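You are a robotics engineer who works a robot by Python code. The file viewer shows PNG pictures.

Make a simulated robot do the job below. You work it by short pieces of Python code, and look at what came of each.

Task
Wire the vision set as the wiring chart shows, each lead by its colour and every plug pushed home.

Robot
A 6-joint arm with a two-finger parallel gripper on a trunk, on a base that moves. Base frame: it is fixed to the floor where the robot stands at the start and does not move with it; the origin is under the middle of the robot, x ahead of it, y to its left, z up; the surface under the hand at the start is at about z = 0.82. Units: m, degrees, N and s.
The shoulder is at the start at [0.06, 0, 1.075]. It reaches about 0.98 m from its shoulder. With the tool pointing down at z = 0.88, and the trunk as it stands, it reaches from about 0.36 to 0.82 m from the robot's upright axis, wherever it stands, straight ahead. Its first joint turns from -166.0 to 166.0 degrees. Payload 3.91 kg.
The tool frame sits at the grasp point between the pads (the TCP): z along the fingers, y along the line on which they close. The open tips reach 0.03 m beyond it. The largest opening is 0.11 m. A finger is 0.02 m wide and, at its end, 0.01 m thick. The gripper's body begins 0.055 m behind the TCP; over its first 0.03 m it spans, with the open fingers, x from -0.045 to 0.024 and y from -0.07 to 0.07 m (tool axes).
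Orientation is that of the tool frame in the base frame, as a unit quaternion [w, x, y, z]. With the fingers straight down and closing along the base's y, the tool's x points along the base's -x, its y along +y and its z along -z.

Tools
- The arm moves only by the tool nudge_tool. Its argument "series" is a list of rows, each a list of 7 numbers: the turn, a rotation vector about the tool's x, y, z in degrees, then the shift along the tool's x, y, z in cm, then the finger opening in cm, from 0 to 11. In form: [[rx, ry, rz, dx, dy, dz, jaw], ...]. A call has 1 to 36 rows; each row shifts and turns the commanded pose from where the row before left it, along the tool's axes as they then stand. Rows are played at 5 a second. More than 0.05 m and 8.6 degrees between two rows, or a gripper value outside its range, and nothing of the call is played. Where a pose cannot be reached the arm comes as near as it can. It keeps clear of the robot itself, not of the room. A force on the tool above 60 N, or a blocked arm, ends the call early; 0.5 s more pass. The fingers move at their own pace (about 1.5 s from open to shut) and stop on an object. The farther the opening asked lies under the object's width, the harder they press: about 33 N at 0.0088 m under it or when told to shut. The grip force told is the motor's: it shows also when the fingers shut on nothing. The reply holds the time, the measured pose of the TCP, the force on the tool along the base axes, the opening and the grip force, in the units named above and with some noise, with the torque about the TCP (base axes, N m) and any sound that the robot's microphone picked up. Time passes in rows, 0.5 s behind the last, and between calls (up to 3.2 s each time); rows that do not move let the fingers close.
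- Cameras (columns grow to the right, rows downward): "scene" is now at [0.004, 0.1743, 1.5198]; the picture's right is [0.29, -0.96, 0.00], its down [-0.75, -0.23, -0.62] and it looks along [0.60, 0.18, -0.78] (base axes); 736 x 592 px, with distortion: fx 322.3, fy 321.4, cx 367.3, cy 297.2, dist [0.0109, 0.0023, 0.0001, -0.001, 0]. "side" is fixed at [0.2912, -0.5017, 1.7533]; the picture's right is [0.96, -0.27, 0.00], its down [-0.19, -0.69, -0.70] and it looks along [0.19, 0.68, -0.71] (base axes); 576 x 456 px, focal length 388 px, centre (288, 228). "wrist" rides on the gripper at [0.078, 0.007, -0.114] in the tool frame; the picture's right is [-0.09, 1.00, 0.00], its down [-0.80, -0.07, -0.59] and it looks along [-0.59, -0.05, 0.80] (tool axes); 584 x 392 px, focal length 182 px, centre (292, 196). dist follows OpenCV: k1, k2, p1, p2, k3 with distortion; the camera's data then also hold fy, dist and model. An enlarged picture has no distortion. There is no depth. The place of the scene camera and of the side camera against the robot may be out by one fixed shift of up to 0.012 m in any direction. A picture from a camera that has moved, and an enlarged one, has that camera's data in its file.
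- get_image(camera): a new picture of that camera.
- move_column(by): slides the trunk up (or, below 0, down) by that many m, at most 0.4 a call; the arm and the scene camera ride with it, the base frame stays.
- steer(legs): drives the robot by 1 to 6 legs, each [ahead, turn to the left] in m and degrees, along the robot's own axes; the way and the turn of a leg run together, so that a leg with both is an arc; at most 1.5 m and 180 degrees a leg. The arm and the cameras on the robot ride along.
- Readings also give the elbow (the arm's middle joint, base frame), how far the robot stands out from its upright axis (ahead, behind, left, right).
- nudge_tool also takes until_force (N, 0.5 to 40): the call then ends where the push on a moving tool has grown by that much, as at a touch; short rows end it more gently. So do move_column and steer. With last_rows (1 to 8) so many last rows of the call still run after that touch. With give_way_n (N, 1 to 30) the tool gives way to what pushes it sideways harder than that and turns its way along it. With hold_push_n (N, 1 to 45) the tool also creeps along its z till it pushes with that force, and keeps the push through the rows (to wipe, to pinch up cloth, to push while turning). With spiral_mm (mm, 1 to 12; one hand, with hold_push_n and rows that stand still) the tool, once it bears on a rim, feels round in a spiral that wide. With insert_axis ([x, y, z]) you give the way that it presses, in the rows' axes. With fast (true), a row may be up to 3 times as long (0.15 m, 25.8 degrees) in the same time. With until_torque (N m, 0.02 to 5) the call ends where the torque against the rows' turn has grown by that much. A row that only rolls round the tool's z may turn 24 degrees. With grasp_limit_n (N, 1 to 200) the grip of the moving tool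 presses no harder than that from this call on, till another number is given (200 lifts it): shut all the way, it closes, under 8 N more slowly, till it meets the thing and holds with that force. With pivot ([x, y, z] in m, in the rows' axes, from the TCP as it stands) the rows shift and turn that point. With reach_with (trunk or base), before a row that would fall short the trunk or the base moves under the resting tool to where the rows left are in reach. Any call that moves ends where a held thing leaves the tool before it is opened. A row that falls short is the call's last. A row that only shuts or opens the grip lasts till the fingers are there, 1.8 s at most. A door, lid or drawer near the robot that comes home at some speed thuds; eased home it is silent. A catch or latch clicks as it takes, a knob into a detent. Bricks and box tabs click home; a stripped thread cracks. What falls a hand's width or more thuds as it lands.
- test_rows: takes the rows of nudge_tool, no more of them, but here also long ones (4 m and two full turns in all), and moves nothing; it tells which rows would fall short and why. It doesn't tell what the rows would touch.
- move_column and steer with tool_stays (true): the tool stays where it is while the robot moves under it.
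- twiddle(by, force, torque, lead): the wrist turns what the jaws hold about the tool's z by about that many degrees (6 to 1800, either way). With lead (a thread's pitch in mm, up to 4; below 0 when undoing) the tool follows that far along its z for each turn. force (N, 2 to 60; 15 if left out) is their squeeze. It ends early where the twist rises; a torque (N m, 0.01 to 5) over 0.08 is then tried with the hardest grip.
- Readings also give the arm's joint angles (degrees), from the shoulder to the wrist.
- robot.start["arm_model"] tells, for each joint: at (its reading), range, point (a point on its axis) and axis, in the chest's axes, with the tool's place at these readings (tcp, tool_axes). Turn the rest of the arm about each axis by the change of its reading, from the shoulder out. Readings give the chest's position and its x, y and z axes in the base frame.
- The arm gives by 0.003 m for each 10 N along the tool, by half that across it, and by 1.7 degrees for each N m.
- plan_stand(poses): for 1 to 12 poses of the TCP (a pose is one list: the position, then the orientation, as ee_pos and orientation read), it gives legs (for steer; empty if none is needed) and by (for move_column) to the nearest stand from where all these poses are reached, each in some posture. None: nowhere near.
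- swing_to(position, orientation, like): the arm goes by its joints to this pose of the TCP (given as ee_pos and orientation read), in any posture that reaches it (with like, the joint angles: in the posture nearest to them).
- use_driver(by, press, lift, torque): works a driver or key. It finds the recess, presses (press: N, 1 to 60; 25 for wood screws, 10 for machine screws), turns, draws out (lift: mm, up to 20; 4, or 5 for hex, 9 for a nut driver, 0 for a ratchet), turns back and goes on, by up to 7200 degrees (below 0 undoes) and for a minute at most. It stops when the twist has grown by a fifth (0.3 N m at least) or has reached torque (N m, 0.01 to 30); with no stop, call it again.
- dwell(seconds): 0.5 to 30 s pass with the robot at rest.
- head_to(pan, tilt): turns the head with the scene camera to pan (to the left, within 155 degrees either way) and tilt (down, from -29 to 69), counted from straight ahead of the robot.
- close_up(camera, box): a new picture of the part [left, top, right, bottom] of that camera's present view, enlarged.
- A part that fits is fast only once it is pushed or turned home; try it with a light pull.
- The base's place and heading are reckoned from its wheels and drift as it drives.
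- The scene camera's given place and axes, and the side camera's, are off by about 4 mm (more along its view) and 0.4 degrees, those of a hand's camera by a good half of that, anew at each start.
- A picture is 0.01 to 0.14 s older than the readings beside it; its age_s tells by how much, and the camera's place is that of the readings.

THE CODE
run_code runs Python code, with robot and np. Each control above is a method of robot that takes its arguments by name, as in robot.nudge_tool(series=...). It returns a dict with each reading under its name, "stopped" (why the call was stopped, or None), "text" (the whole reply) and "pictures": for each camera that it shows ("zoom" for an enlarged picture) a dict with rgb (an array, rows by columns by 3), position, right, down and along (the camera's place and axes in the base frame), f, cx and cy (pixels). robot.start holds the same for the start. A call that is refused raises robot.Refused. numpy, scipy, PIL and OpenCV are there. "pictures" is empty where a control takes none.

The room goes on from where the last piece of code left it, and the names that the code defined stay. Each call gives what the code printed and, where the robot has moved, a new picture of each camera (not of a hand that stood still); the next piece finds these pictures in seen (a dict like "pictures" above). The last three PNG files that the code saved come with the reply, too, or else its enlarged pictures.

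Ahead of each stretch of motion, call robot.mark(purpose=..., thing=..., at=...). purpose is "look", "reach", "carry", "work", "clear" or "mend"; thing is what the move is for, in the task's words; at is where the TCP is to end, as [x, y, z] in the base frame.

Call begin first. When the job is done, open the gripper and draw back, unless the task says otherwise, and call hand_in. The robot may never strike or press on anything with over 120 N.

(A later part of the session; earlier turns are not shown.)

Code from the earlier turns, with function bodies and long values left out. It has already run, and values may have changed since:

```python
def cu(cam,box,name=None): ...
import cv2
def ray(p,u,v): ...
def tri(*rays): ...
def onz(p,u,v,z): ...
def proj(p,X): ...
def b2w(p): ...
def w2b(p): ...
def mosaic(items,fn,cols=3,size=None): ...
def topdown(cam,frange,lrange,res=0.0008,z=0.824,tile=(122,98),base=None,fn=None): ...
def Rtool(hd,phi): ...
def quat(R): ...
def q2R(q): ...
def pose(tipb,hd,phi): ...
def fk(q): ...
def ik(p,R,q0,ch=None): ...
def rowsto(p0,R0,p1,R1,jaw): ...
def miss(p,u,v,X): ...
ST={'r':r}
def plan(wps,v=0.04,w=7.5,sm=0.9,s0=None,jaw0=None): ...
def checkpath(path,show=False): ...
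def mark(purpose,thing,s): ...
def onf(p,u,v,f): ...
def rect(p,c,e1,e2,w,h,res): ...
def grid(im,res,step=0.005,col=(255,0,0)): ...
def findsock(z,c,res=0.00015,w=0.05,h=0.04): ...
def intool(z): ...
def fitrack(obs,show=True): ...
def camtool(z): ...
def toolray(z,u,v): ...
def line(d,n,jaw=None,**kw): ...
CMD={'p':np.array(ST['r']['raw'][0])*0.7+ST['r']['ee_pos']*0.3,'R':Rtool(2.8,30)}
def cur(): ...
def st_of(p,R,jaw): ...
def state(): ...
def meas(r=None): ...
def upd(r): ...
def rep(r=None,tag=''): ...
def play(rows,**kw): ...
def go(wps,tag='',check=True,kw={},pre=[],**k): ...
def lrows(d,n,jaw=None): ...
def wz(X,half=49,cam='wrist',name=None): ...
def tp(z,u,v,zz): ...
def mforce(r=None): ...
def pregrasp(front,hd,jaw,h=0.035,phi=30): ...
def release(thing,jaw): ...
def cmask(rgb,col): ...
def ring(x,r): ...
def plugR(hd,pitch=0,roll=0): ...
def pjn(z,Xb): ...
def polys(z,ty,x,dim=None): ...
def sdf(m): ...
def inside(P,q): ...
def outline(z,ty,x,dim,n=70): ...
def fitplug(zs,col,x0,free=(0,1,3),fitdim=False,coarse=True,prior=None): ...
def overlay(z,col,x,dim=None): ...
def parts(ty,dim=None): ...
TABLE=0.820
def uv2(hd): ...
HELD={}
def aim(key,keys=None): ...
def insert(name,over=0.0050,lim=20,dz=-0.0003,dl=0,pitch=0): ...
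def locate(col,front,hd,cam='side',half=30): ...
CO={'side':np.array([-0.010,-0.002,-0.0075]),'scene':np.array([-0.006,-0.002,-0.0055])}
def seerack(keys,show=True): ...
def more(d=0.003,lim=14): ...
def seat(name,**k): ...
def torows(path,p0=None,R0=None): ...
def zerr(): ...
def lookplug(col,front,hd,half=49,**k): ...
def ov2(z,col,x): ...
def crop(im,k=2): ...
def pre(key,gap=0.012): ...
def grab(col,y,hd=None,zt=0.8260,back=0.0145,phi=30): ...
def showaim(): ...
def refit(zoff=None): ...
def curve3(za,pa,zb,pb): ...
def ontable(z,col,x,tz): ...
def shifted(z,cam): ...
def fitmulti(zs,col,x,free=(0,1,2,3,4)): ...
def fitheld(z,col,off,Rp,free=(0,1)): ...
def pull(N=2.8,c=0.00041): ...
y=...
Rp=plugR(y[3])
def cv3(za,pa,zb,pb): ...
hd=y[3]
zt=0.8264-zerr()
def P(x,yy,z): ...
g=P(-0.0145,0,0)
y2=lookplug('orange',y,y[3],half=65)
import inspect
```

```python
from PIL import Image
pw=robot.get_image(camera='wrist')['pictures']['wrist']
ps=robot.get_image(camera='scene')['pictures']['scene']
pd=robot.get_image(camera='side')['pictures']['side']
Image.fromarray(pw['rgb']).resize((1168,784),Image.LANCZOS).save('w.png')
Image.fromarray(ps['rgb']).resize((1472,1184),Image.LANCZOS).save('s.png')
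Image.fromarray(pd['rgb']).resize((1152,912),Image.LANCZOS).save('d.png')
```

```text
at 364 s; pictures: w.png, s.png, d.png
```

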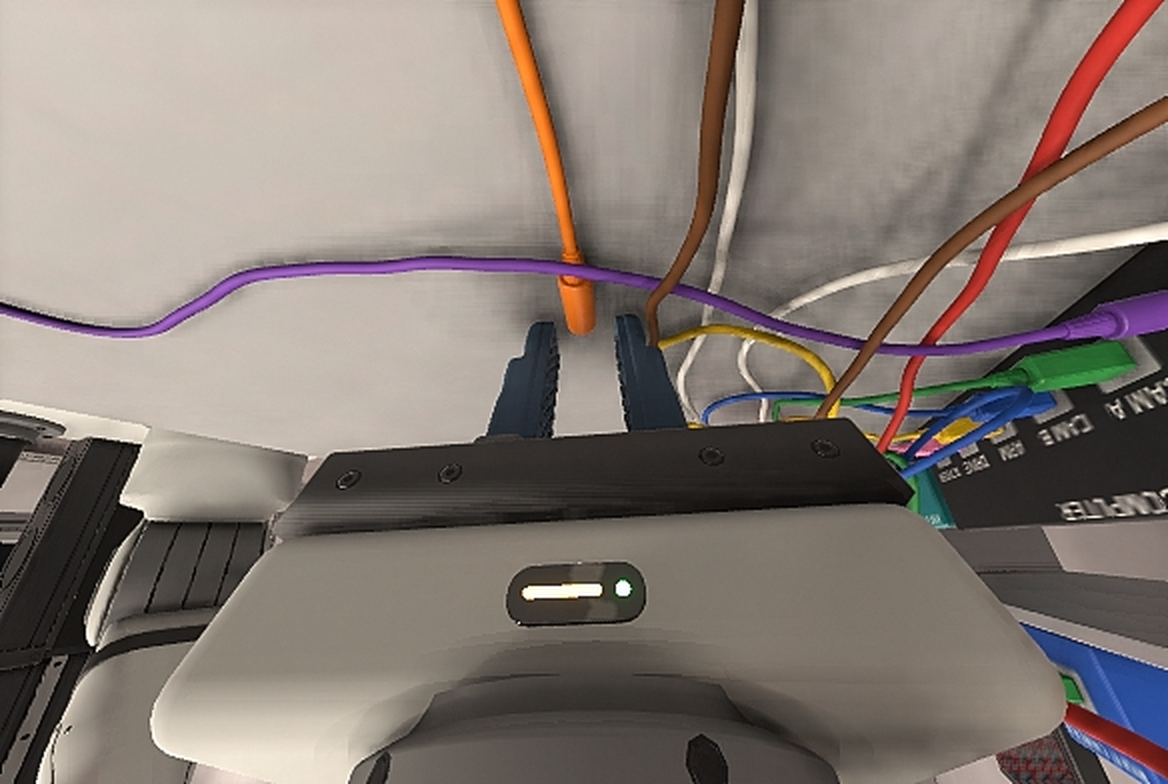

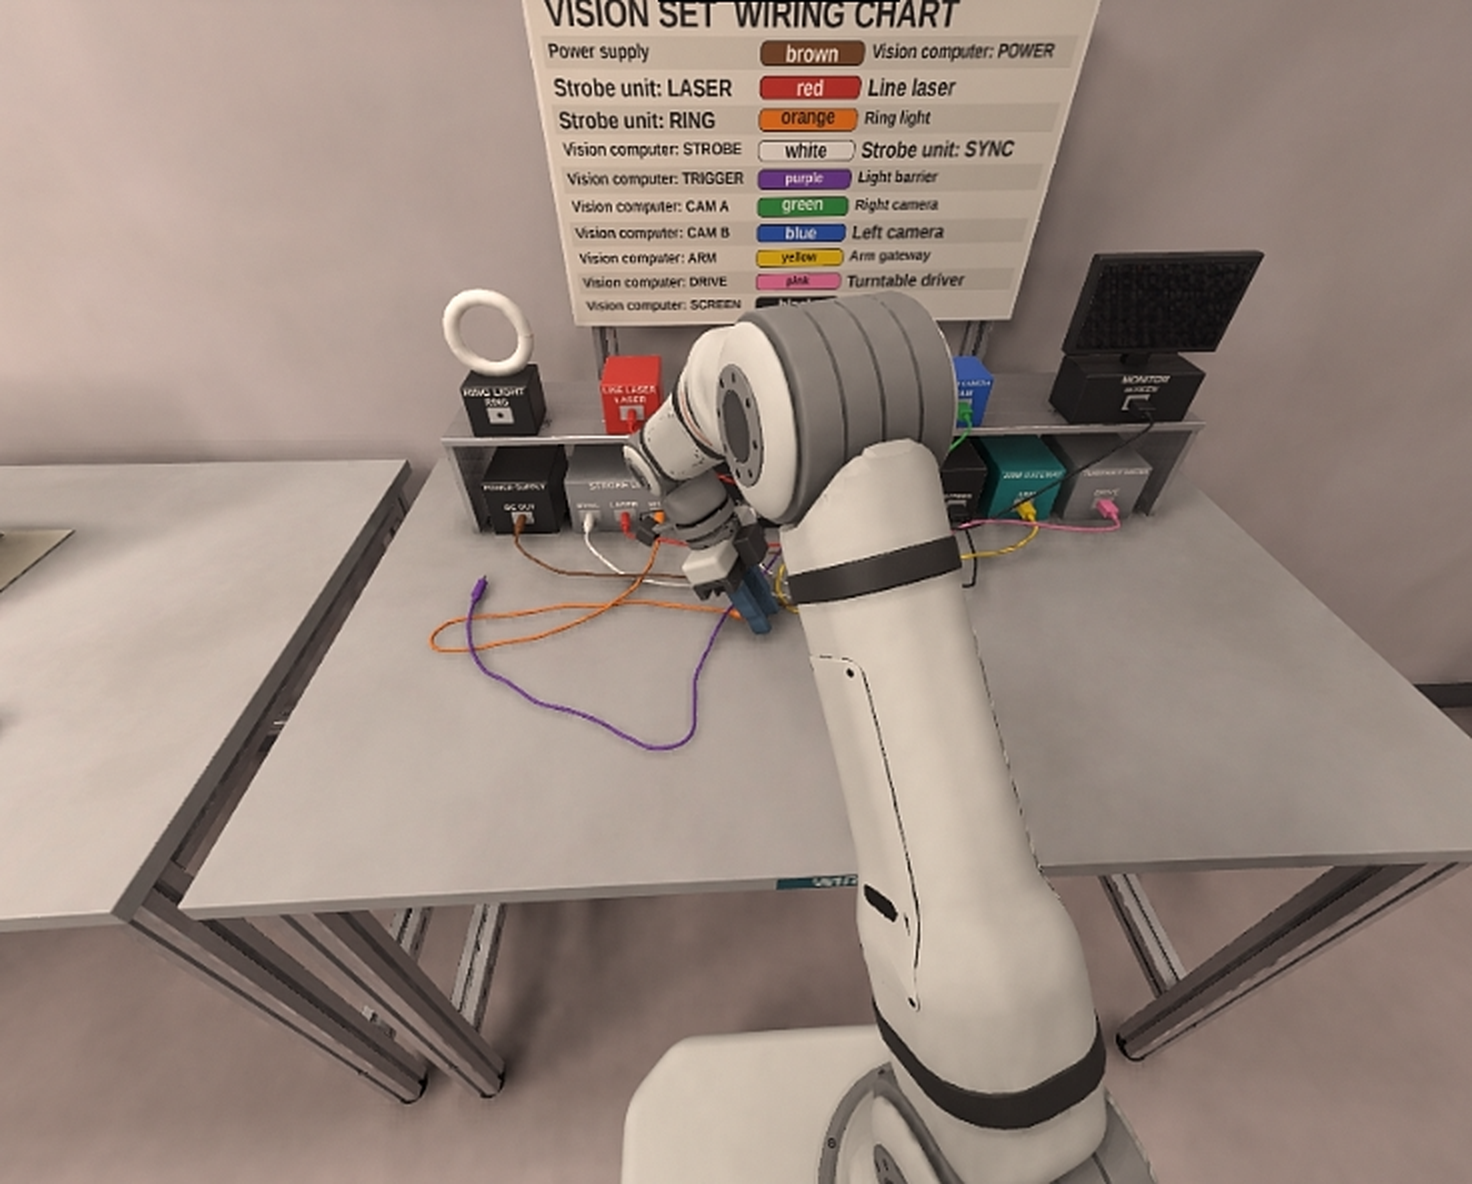

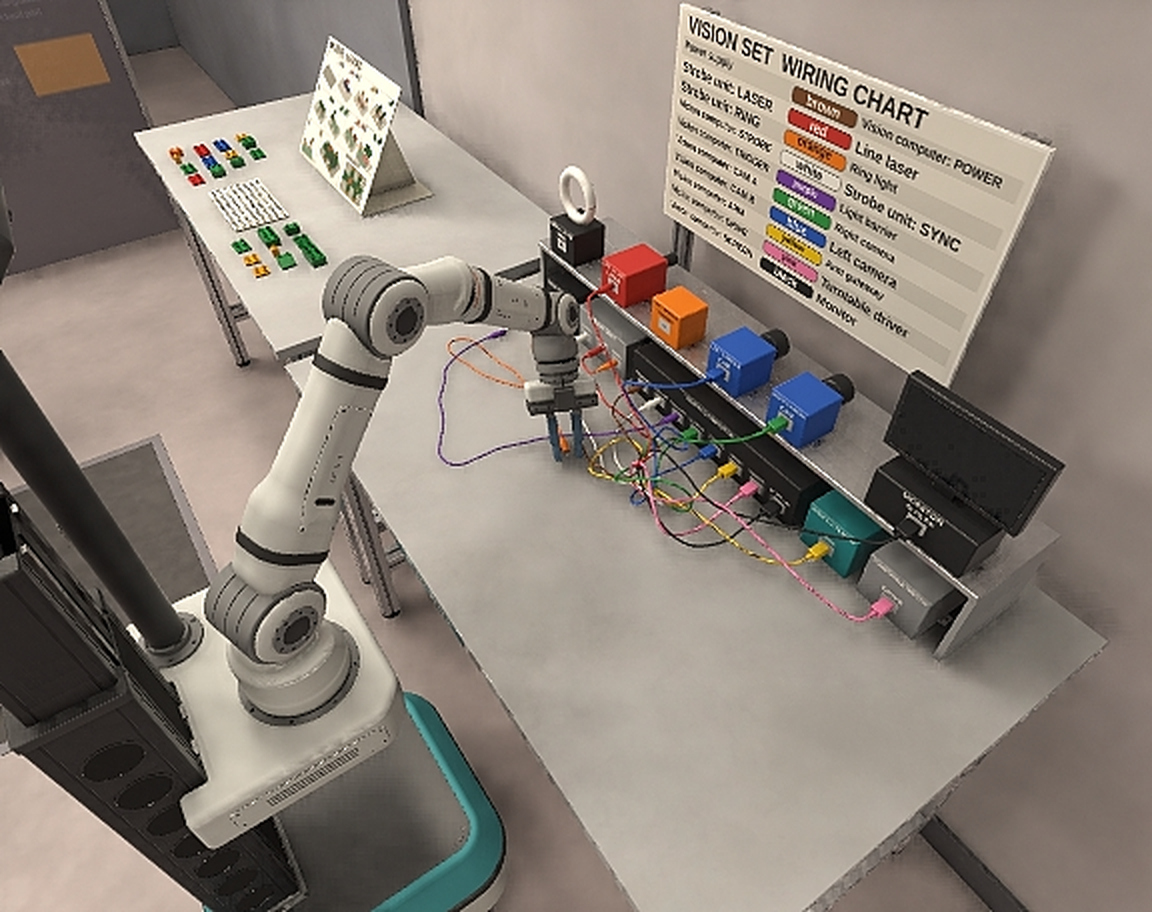

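```python
s=state();hd=s[3]
c=y2[:3]-uv2(y2[3])*0.0145
g=[c[0],c[1],0.8263,hd,30,2.4]
print(g,zerr())
mark('reach','orange plug',g)
r=go([[s[0]+0.15*(c[0]-s[0]),s[1]+0.15*(c[1]-s[1]),0.8263,hd,30,2.4],g],'slide',v=0.008,sm=0.6,check=False)
s=state();z=wz(s[:3])
y3,d,e=fitplug([z],'orange',[y2[0],y2[1],TABLE+0.006-zerr(),y2[3],0,0],coarse=False)
print(y3,e,plugR(hd).T@(y3[:3]-s[:3])*1e3,zerr())
mosaic([z['rgb'],ov2(z,'orange',y3)],'a.png',cols=2)
```

```text
[np.float64(0.6120853426999185), np.float64(0.20762067028500197), 0.8263, np.float64(-111.2262394885079), 30, 2.4] -6.105164955918507e-05
slide cmd [0.6121 0.2076 0.8263] hd -111.2 phi 30.0 | raw [-0.3  0.  -0. ] [-0.3 -0.1] cam [ 1.  -1.2  1.6] jaw 2.46 F [0.8 0.5 0.7] T [ 0.03  0.01 -0.01] grip 0.0 | 
[   0.6082    0.1936    0.8254 -110.527     0.        0.    ] 0.8559092283248901 [14.5156  1.4591 -0.9193] 0.0006193063231620278
at 366 s; pictures: scene, wrist, side, a.png
```

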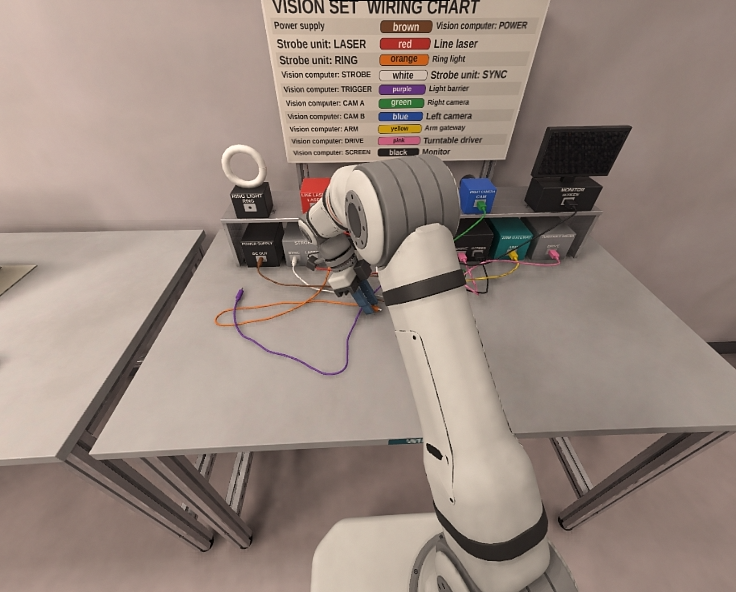

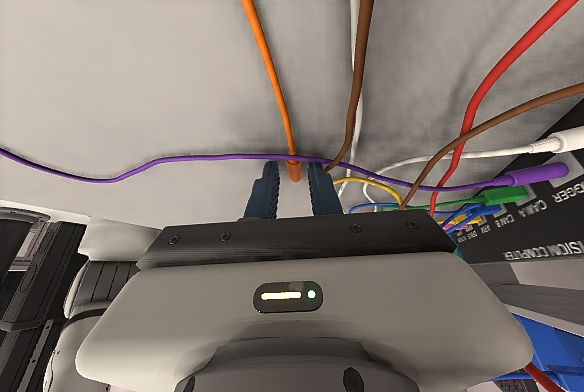

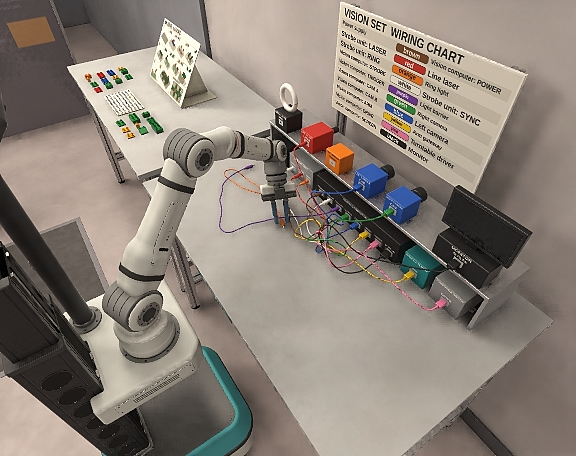

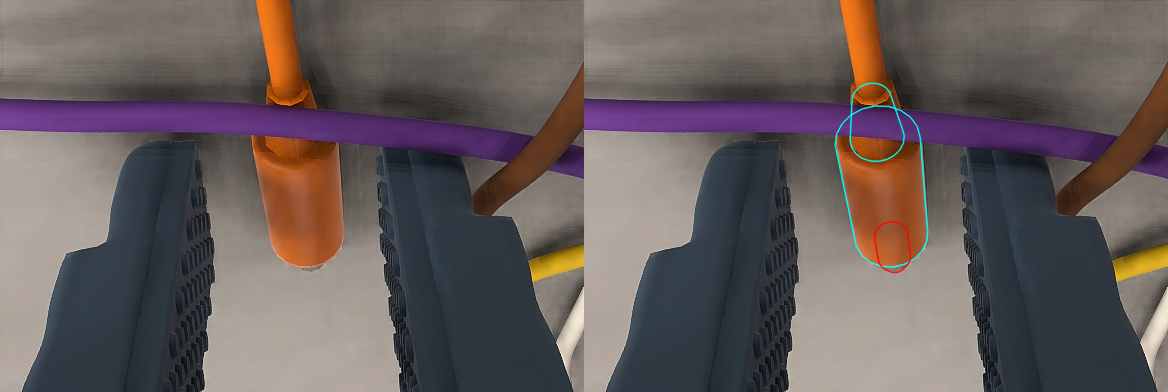

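```python
play(lrows((0,0,-0.0005),1,0)+lrows((0,0,0),2,0));rep(tag='grip')
s=state();hd=s[3];z=wz(s[:3]);zz=max(s[2]+zerr(),0.8251)
x0=np.r_[s[:2]+uv2(hd)[:2]*0.0145,s[2]+TABLE+0.006-zz,hd,0,0]
yy,d,e=fitplug([z],'orange',x0,free=(0,1),coarse=False);y3,_,e3=fitplug([z],'orange',yy,free=(0,1,2),coarse=False)
Rp=plugR(hd);HELD.update(col='orange',off=Rp.T@(yy[:3]-s[:3]),z=z,ov=ov2(z,'orange',yy),phi=s[4])
print('held',np.round(HELD['off']*1e3,1),'e %.2f'%e,'free z',np.round(Rp.T@(y3[:3]-s[:3])*1e3,1),'e %.2f'%e3, zz)
mosaic([z['rgb'],HELD['ov']],'a.png',cols=2)
t=pre('RINGL');print(t)
im=topdown('scene',(0.35,0.85),(0.0,0.7),res=0.0006)
print(type(im))
Image.fromarray(im).save('b.png') if isinstance(im,np.ndarray) else None
```

```text
grip cmd [0.6121 0.2076 0.8258] hd -111.2 phi 30.0 | raw [-0.2 -0.3  0.6] [-0.3 -0.1] cam [ 1.  -1.3  2. ] jaw 1.07 F [0.  0.  0.4] T [-0.02  0.04  0.03] grip 32.7 | mean force: [0.24, -0.53, 0.62]
held [14.9  0.2 -1. ] e 1.22 free z [28.8 -0.6 -8.2] e 0.60 0.8269518742636305
[np.float64(0.7609357367503811), np.float64(0.49874720000000006), np.float64(1.0029518742636305), 0, np.float64(30.000000000000068), 0]
<class 'numpy.ndarray'>
at 368 s; pictures: scene, wrist, side, a.png, b.png
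```

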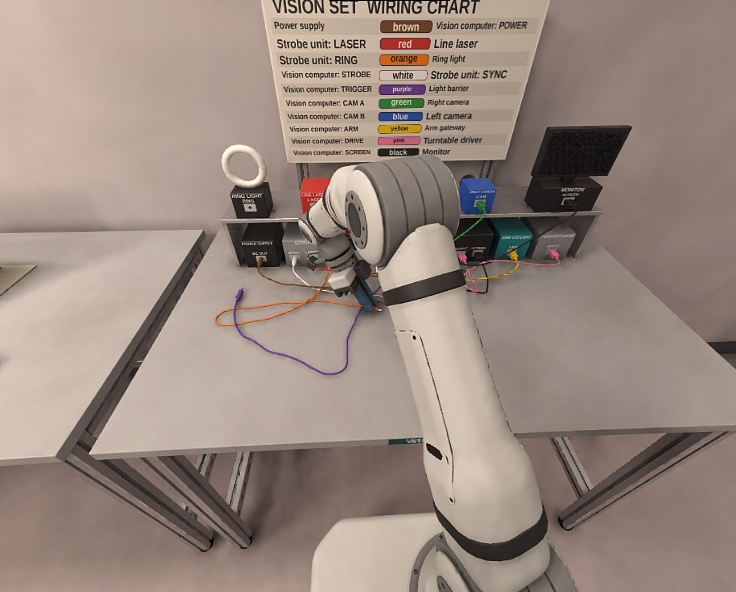

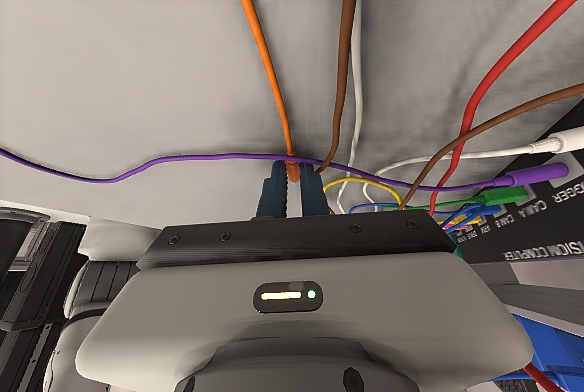

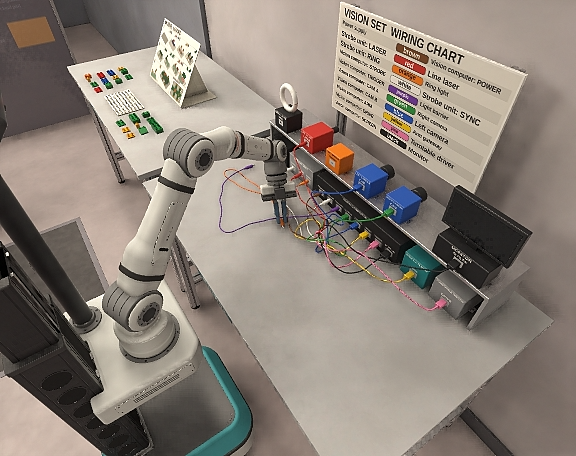

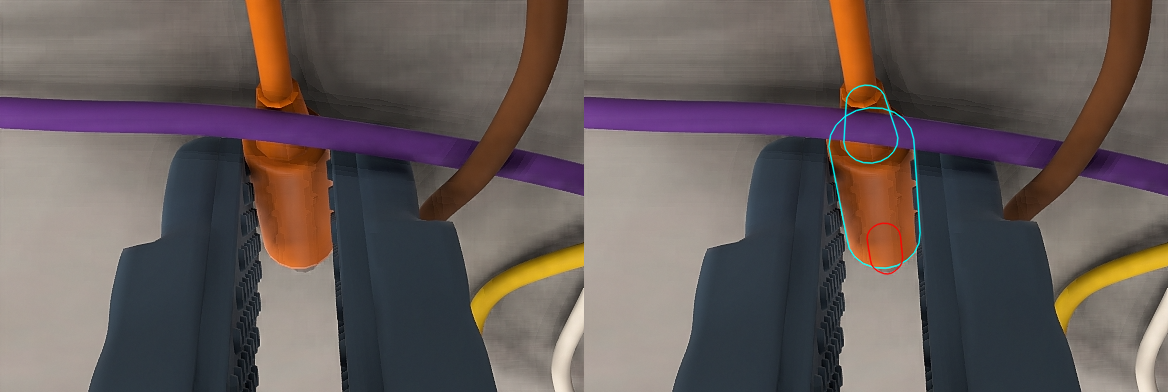

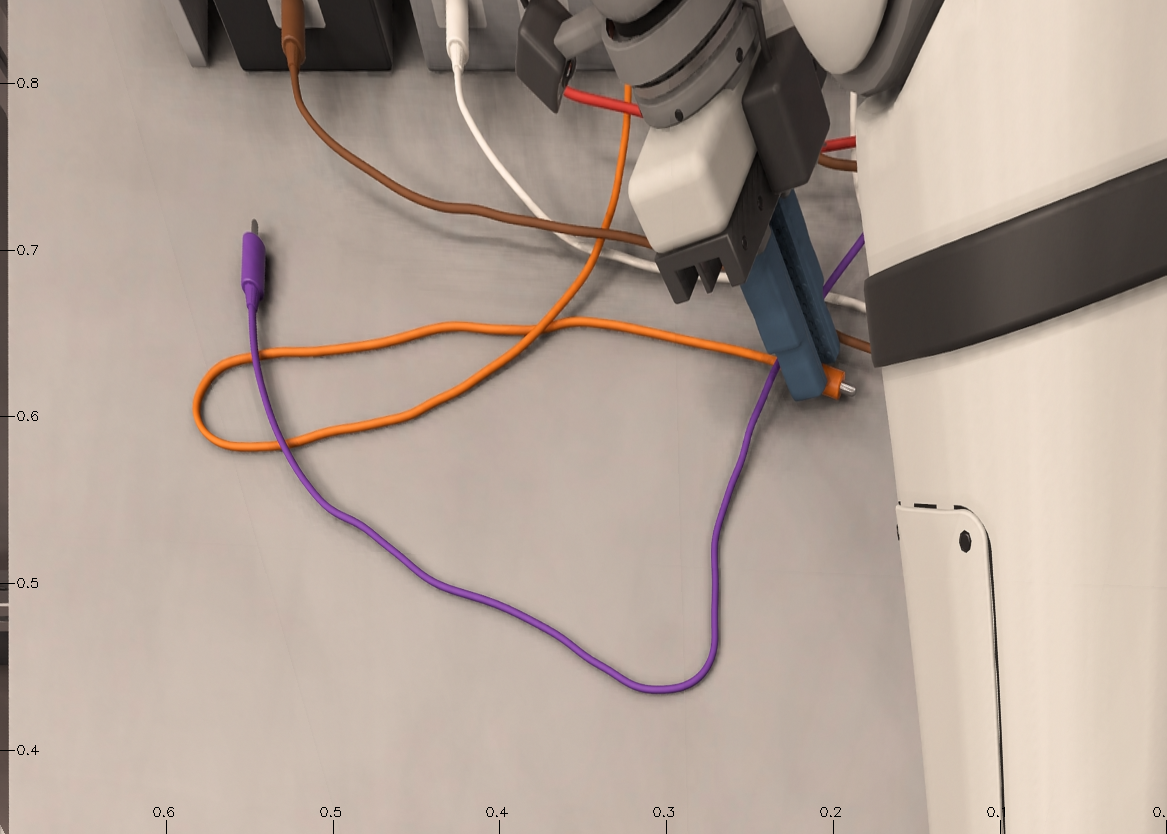

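```python
s=state()
t=pre('RINGL')
W=[[0.605,0.212,0.86,s[3],30,0,0.02],[0.585,0.27,0.94,-85,30,0,0.03],[0.60,0.40,1.0,-35,30,0,0.035],[0.69,0.49,1.004,-3,30,0,0.035],[0.735,t[1],t[2],0,30,0,0.025],t+[0.015]]
path=plan(W);checkpath(path,show=True)
rows=torows(np.vstack([path,path[-1]+[0.03,0,0,0,0,0]]))
print(len(rows));print(robot.test_rows(series=rows[:36])['text'])
```

```text
[   0.611    0.208    0.83  -111.226   30.       0.   ] [-21.  37.   0.  88. -22.  77. 142.] 0.0
[   0.608    0.21     0.844 -111.071   30.       0.   ] [-21.  36.   0.  88. -22.  79. 141.] 0.0
[   0.604    0.217    0.864 -108.79    30.       0.   ] [-22.  34.   0.  88. -22.  80. 139.] 0.0
[   0.598    0.231    0.886 -102.607   30.       0.   ] [-24.  31.   0.  89. -24.  81. 136.] 0.0
[  0.593   0.248   0.909 -95.174  30.      0.   ] [-27.  28.   0.  89. -25.  81. 131.] 0.0
[  0.588   0.264   0.93  -87.703  30.      0.   ] [-30.  26.   0.  90. -27.  80. 126.] 0.0
[  0.587   0.283   0.945 -80.233  30.      0.   ] [-32.  25.   0.  90. -28.  80. 121.] 0.0
[  0.589   0.302   0.955 -72.762  30.      0.   ] [-34.  24.   0.  89. -29.  78. 116.] 0.0
[  0.591   0.321   0.964 -65.292  30.      0.   ] [-36.  23.   0.  89. -30.  77. 111.] 0.0
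[  0.593   0.341   0.973 -57.821  30.      0.   ] [-38.  23.   0.  88. -31.  75. 106.] 0.0
[  0.595   0.36    0.982 -50.351  30.      0.   ] [-39.  22.   0.  87. -32.  73. 100.] 0.0
[  0.598   0.38    0.99  -42.881  30.      0.   ] [-40.  22.   0.  87. -32.  71.  94.] 0.0
[  0.604   0.399   0.998 -35.41   30.      0.   ] [-41.  22.   0.  85. -32.  69.  88.] 0.0
[  0.62    0.42    1.001 -27.94   30.      0.   ] [-41.  23.   0.  83. -31.  66.  80.] 0.0
[  0.641   0.441   1.002 -20.469  30.      0.   ] [-41.  26.   0.  79. -29.  64.  72.] 0.0
[  0.662   0.462   1.003 -13.006  30.      0.   ] [-40.  28.   0.  75. -27.  61.  64.] 0.0
[ 0.683  0.481  1.004 -6.178 30.     0.   ] [-39.  31.   0.  70. -25.  60.  55.] 0.0
[ 0.706  0.492  1.004 -2.175 30.     0.   ] [-38.  34.   0.  64. -22.  60.  49.] 0.0
[ 0.729  0.497  1.003 -0.562 30.     0.   ] [-37.  38.   0.  58. -21.  61.  45.] 0.0
[ 0.747  0.499  1.003 -0.038 30.     0.   ] [-36.  41.   0.  53. -20.  63.  42.] 0.0
[ 0.758  0.499  1.003  0.    30.     0.   ] [-36.  43.   0.  50. -19.  64.  41.] 0.0
[ 0.761  0.499  1.003  0.    30.     0.   ] [-36.  43.   0.  49. -19.  64.  41.] 0.0
rows 22 ikerr 0.0 maxstep 9 min|q6| 60 max [ 41.  43.   0.  90.  32.  81. 142.]
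23
every row is in reach
at 368 s; pictures: scene, wrist, side
```

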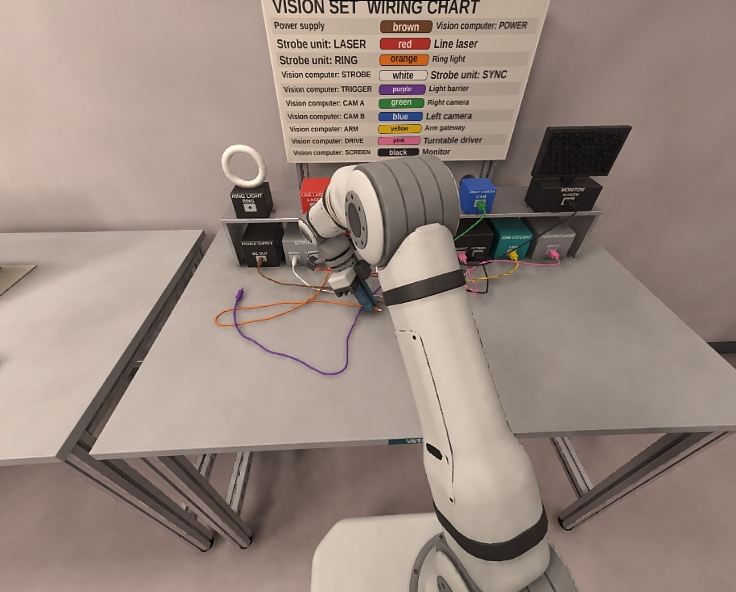

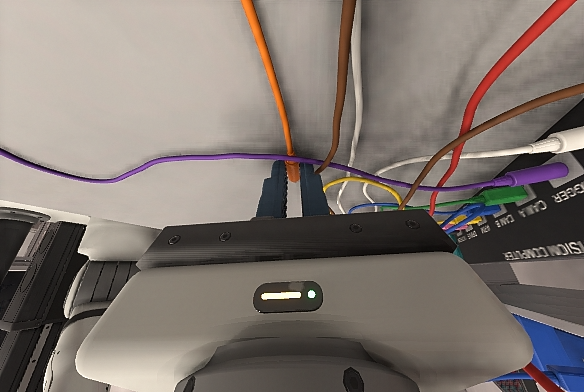

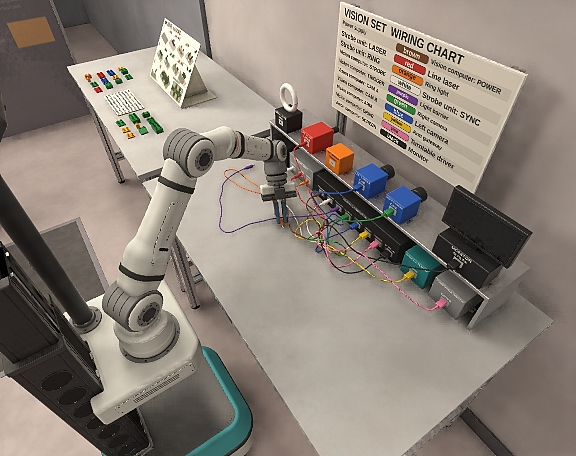

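```python
s=state();t=pre('RINGL')
mark('carry','orange plug to the ring light',t)
r=go([[0.604,0.203,0.86,s[3],30,0,0.018],[0.59,0.215,0.93,-102,30,0,0.025],[0.585,0.25,0.985,-82,30,0,0.03]],'lift')
```

```text
rows 10 ikerr 0.0 maxstep 5 min|q6| 77 max [ 29.  37.   0.  89.  28.  84. 142.]
lift cmd [0.585 0.25  0.985] hd -82.0 phi 30.0 | raw [-0.6 -0.5  0.2] [-0.3  0. ] cam [ 0.2  1.1 -0.1] jaw 1.07 F [-0.  -0.4 -0.1] T [-0.03  0.01  0.02] grip 33.1 |
at 370 s; pictures: scene, wrist, side
```

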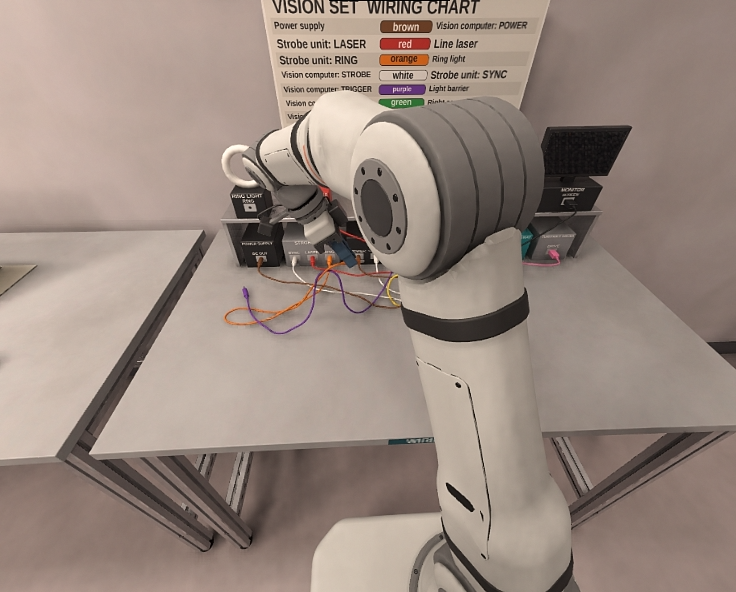

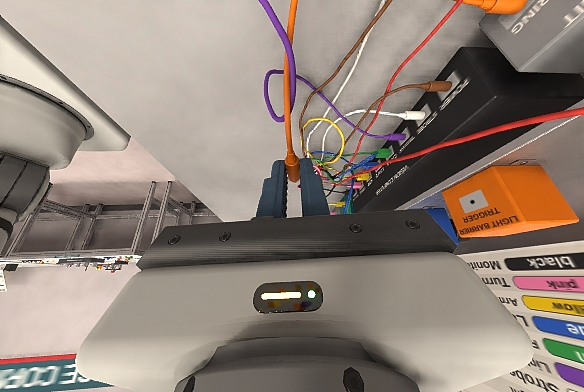

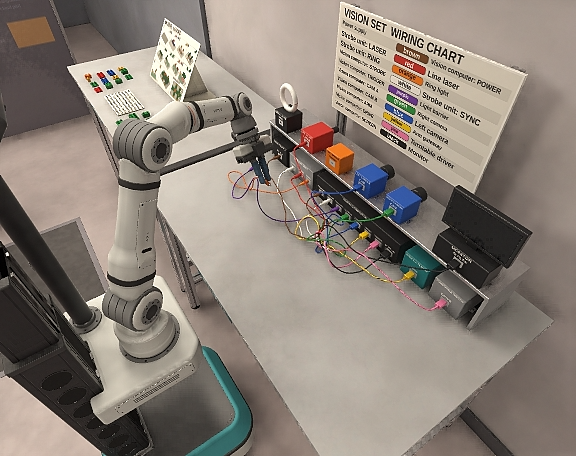

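```python
a=cu('scene',[210,230,410,350]);b=cu('side',[210,140,340,240])
mosaic([a['rgb']],'a.png',cols=1);mosaic([cv2.resize(b['rgb'],None,fx=1.5,fy=1.5)],'b.png',cols=1)
```

```text
at 371 s; pictures: a.png, b.png
```

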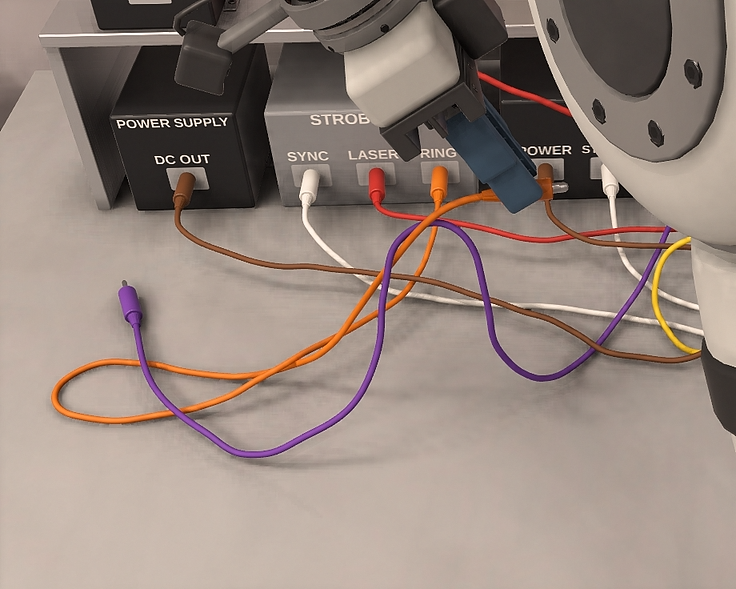

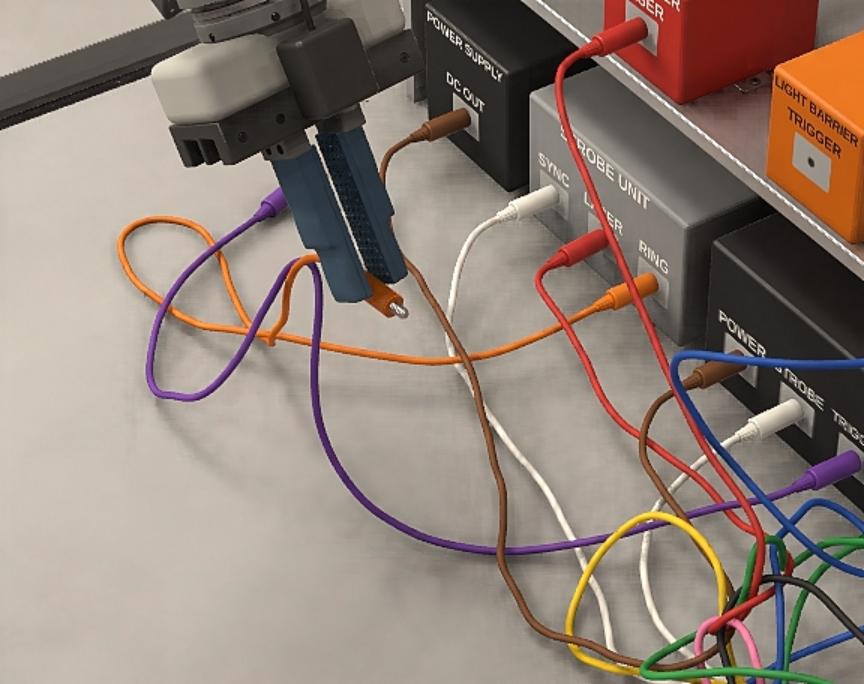

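```python
t=pre('RINGL')
mark('carry','orange plug to the ring light',t)
r=go([[0.60,0.34,1.025,-48,30,0,0.03],[0.66,0.455,1.02,-10,30,0,0.03],[0.725,t[1]-0.002,t[2]+0.002,0,30,0,0.025],t+[0.015]],'carry')
aim('RINGL');showaim()
```

```text
rows 18 ikerr 0.0 maxstep 7 min|q6| 60 max [ 39.  43.   0.  89.  31.  83. 117.]
carry cmd [0.7609 0.4987 1.003 ] hd -0.0 phi 30.0 | raw [-0.8 -0.5  0.9] [-0.2  0.3] cam [0.4 0.3 1.5] jaw 1.07 F [ 0.6 -0.5 -0.5] T [-0.04 -0.01  0.02] grip 33.1 | 
seen ['RINGL']
socket RINGL [0.7977 0.4987 0.9996] shift [-0.1 -0.1 -2.4] yaw 0.00 roll -0.00 res 0.5
plug slip [ 0.6 -0.2  0. ] pitch 3.7 e 1.03
at 375 s; pictures: scene, wrist, side, a.png
```

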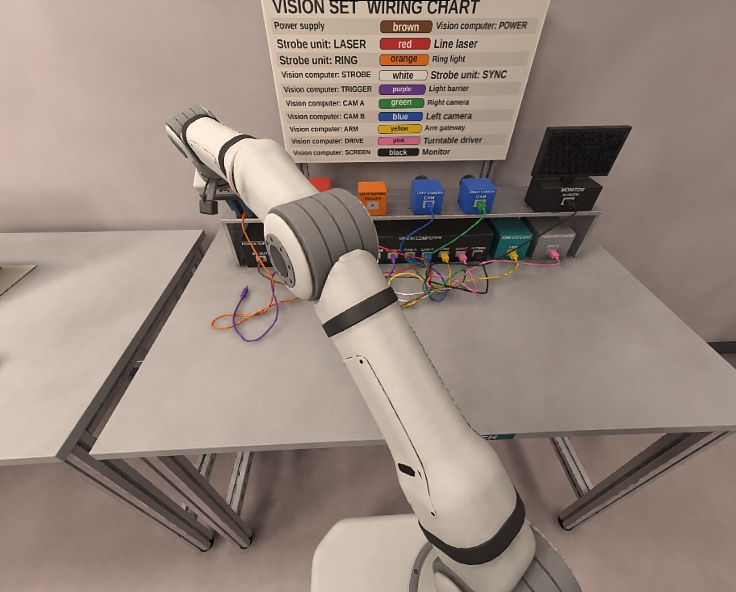

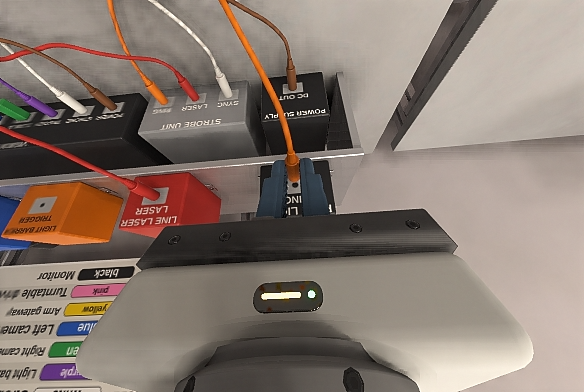

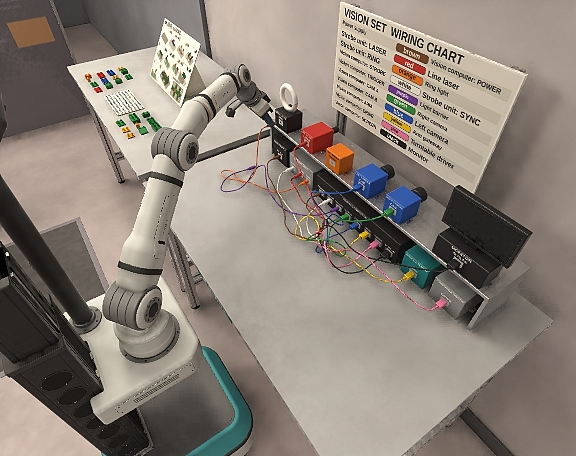

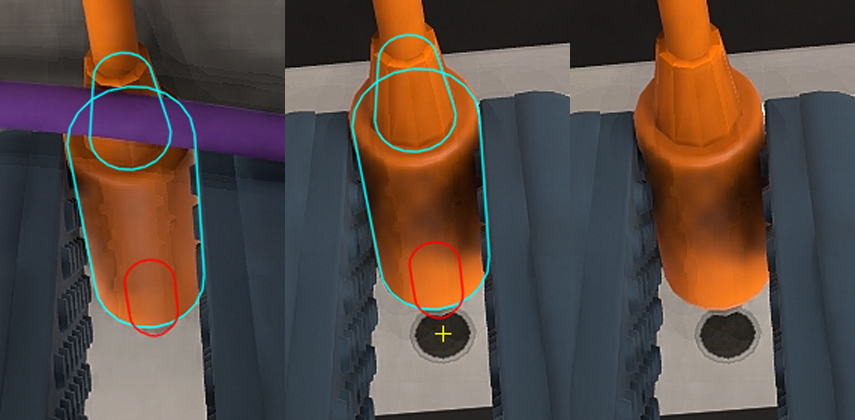

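```python
s=state();z=wz(s[:3]+[0.012,0,0],half=25);z2=wz(s[:3]+[0.012,0,0],half=16,cam='side')
x=np.r_[s[:3]+HELD['off'],0,0,0]
for fr in [(0,1),(0,1,4),(0,1,2,4)]:
    y,d,e=fitplug([ST['aimz']],'orange',x,free=fr,coarse=False);print(fr,np.round((y[:3]-s[:3])*1e3,2),np.round(y[3:],1),round(e,2))
mosaic([z['rgb'],z2['rgb']],'a.png',cols=2)
```

```text
(0, 1) [14.43  0.05 -0.95] [0. 0. 0.] 1.7
(0, 1, 4) [15.47  0.02 -0.95] [0.  3.8 0. ] 1.0
(0, 1, 2, 4) [22.86 -0.49 -4.42] [0.  9.1 0. ] 0.91
at 375 s; pictures: a.png
```

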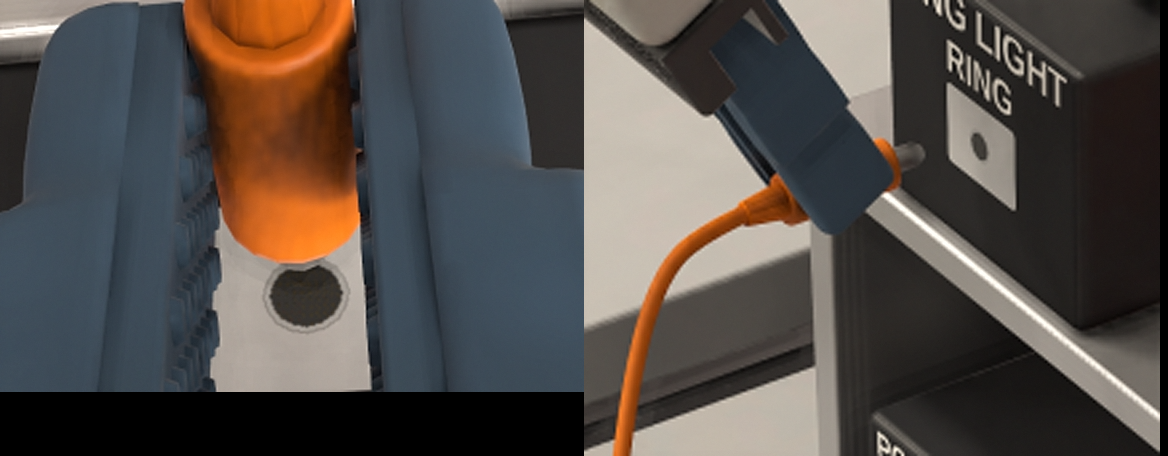

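```python
Image.fromarray(cv2.resize(z2['rgb'],None,fx=2.5,fy=2.5,interpolation=cv2.INTER_CUBIC)).save('a.png')
def rayl(z,u,v,l):
    d=w2b(z['along']+z['right']*(u-z['cx'])/z['f']+z['down']*(v-z['cy'])/z['f']);o=w2b(z['position']);return o+d*(l-o[1])/d[1]
g=cv2.cvtColor(z2['rgb'],cv2.COLOR_RGB2GRAY).astype(float);sub=g[128:166,380:412];m=sub<120;yy,xx=np.nonzero(m);us,vs=xx.mean()+380,yy.mean()+128
Sg=rayl(z2,us,vs,0.4987);print(us,vs,Sg)
for n,(u,v) in dict(tip=(333,153.5),boot=(162,212)).items(): print(n,(rayl(z2,u,v,0.4987)-Sg)*1e3)
s=state();sh=Sg-ST['S'];print('side shift',sh*1e3)
ims=[]
for pit,dz in[(0,0),(3.8,0.001)]:
    x=np.r_[s[:3]+HELD['off']+sh+[0,0,dz],0,pit,0];ims.append(ov2(z2,'orange',x))
mosaic([cv2.resize(i[80:280,120:420],None,fx=3,fy=3,interpolation=cv2.INTER_CUBIC) for i in ims],'b.png',cols=2)
```

```text
395.12849162011173 146.14804469273741 [0.804  0.4987 1.0139]
tip [-16.7931   0.       3.6086]
boot [-62.3592   0.       3.8479]
side shift [ 6.3423  0.0371 14.3727]
at 375 s; pictures: a.png, b.png
```

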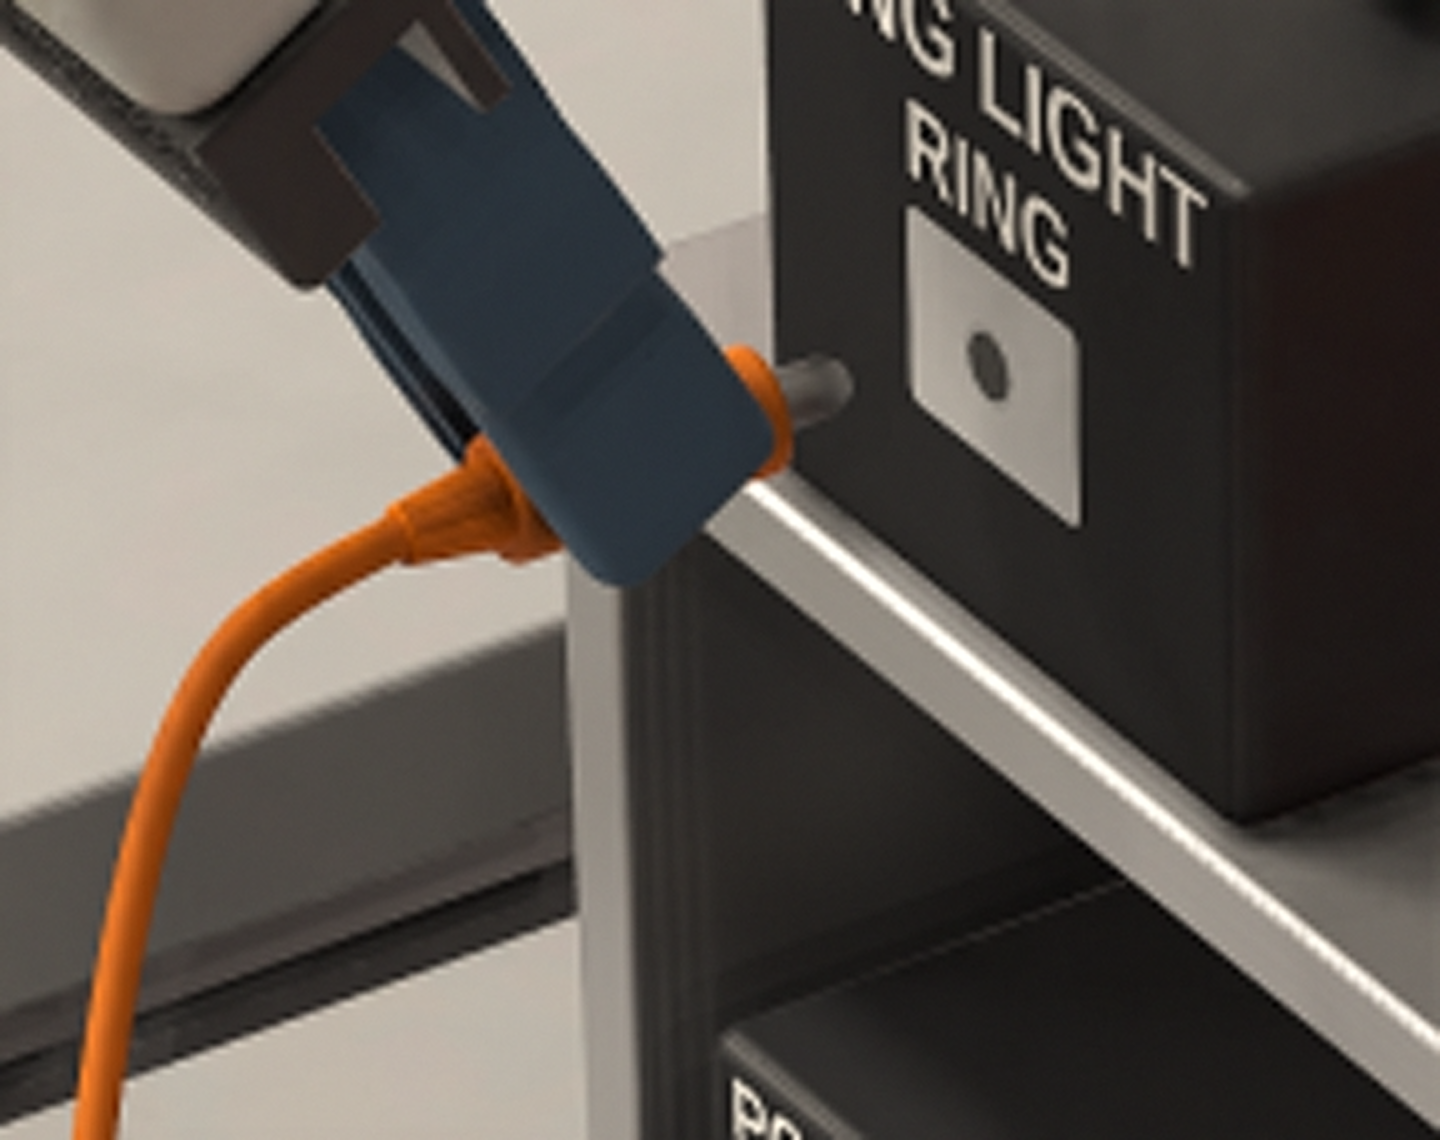

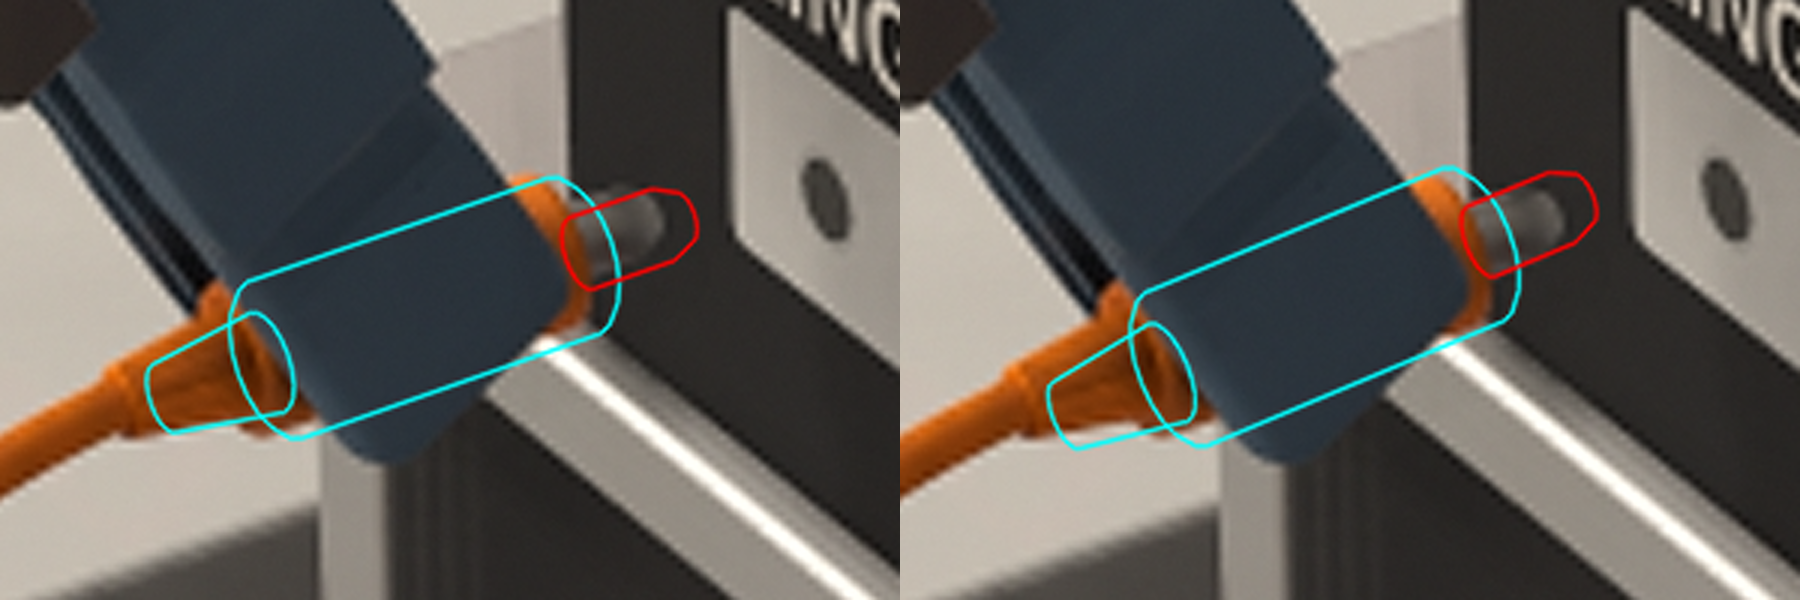

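```python
ST['S']=ST['S']+np.array([0.0020,0,-0.0009]);ST['lat']=0.0;HELD['off']=np.array([0.0149,0,-0.00095])
ok=seat('the ring light',dz=-0.0004,dl=-0.0002,over=0.0075);print(ok)
s=state();z=wz(s[:3]+[0.008,0,0],half=35);z2=wz(s[:3]+[0.012,0,0],half=16,cam='side')
mosaic([z['rgb'],z2['rgb']],'a.png',cols=2)
```

```text
push cmd [0.7923 0.4985 0.9992] hd -0.0 phi 30.0 | raw [-6.7 -0.7  1.5] [-0.2 -0.6] cam [-5.6  0.6  2.2] jaw 1.07 F [-15.5  -2.7   0.3] T [-0.08  0.4  -0.02] grip 33.1 | heard: snap
depth vs home 1.1 mm snap True
pull cmd [0.7848 0.4985 0.9992] hd -0.0 phi 30.0 | raw [ 0.8 -0.2  1.2] [0.1 0.5] cam [2.  0.9 0.3] jaw 1.07 F [1.1 2.1 1.1] T [ 0.05 -0.11  0.09] grip 32.9 | mean force: [1.0, 2.91, 1.85]
pull force [1.9 2.4 1.8]
True
at 379 s; pictures: scene, wrist, side, a.png
```

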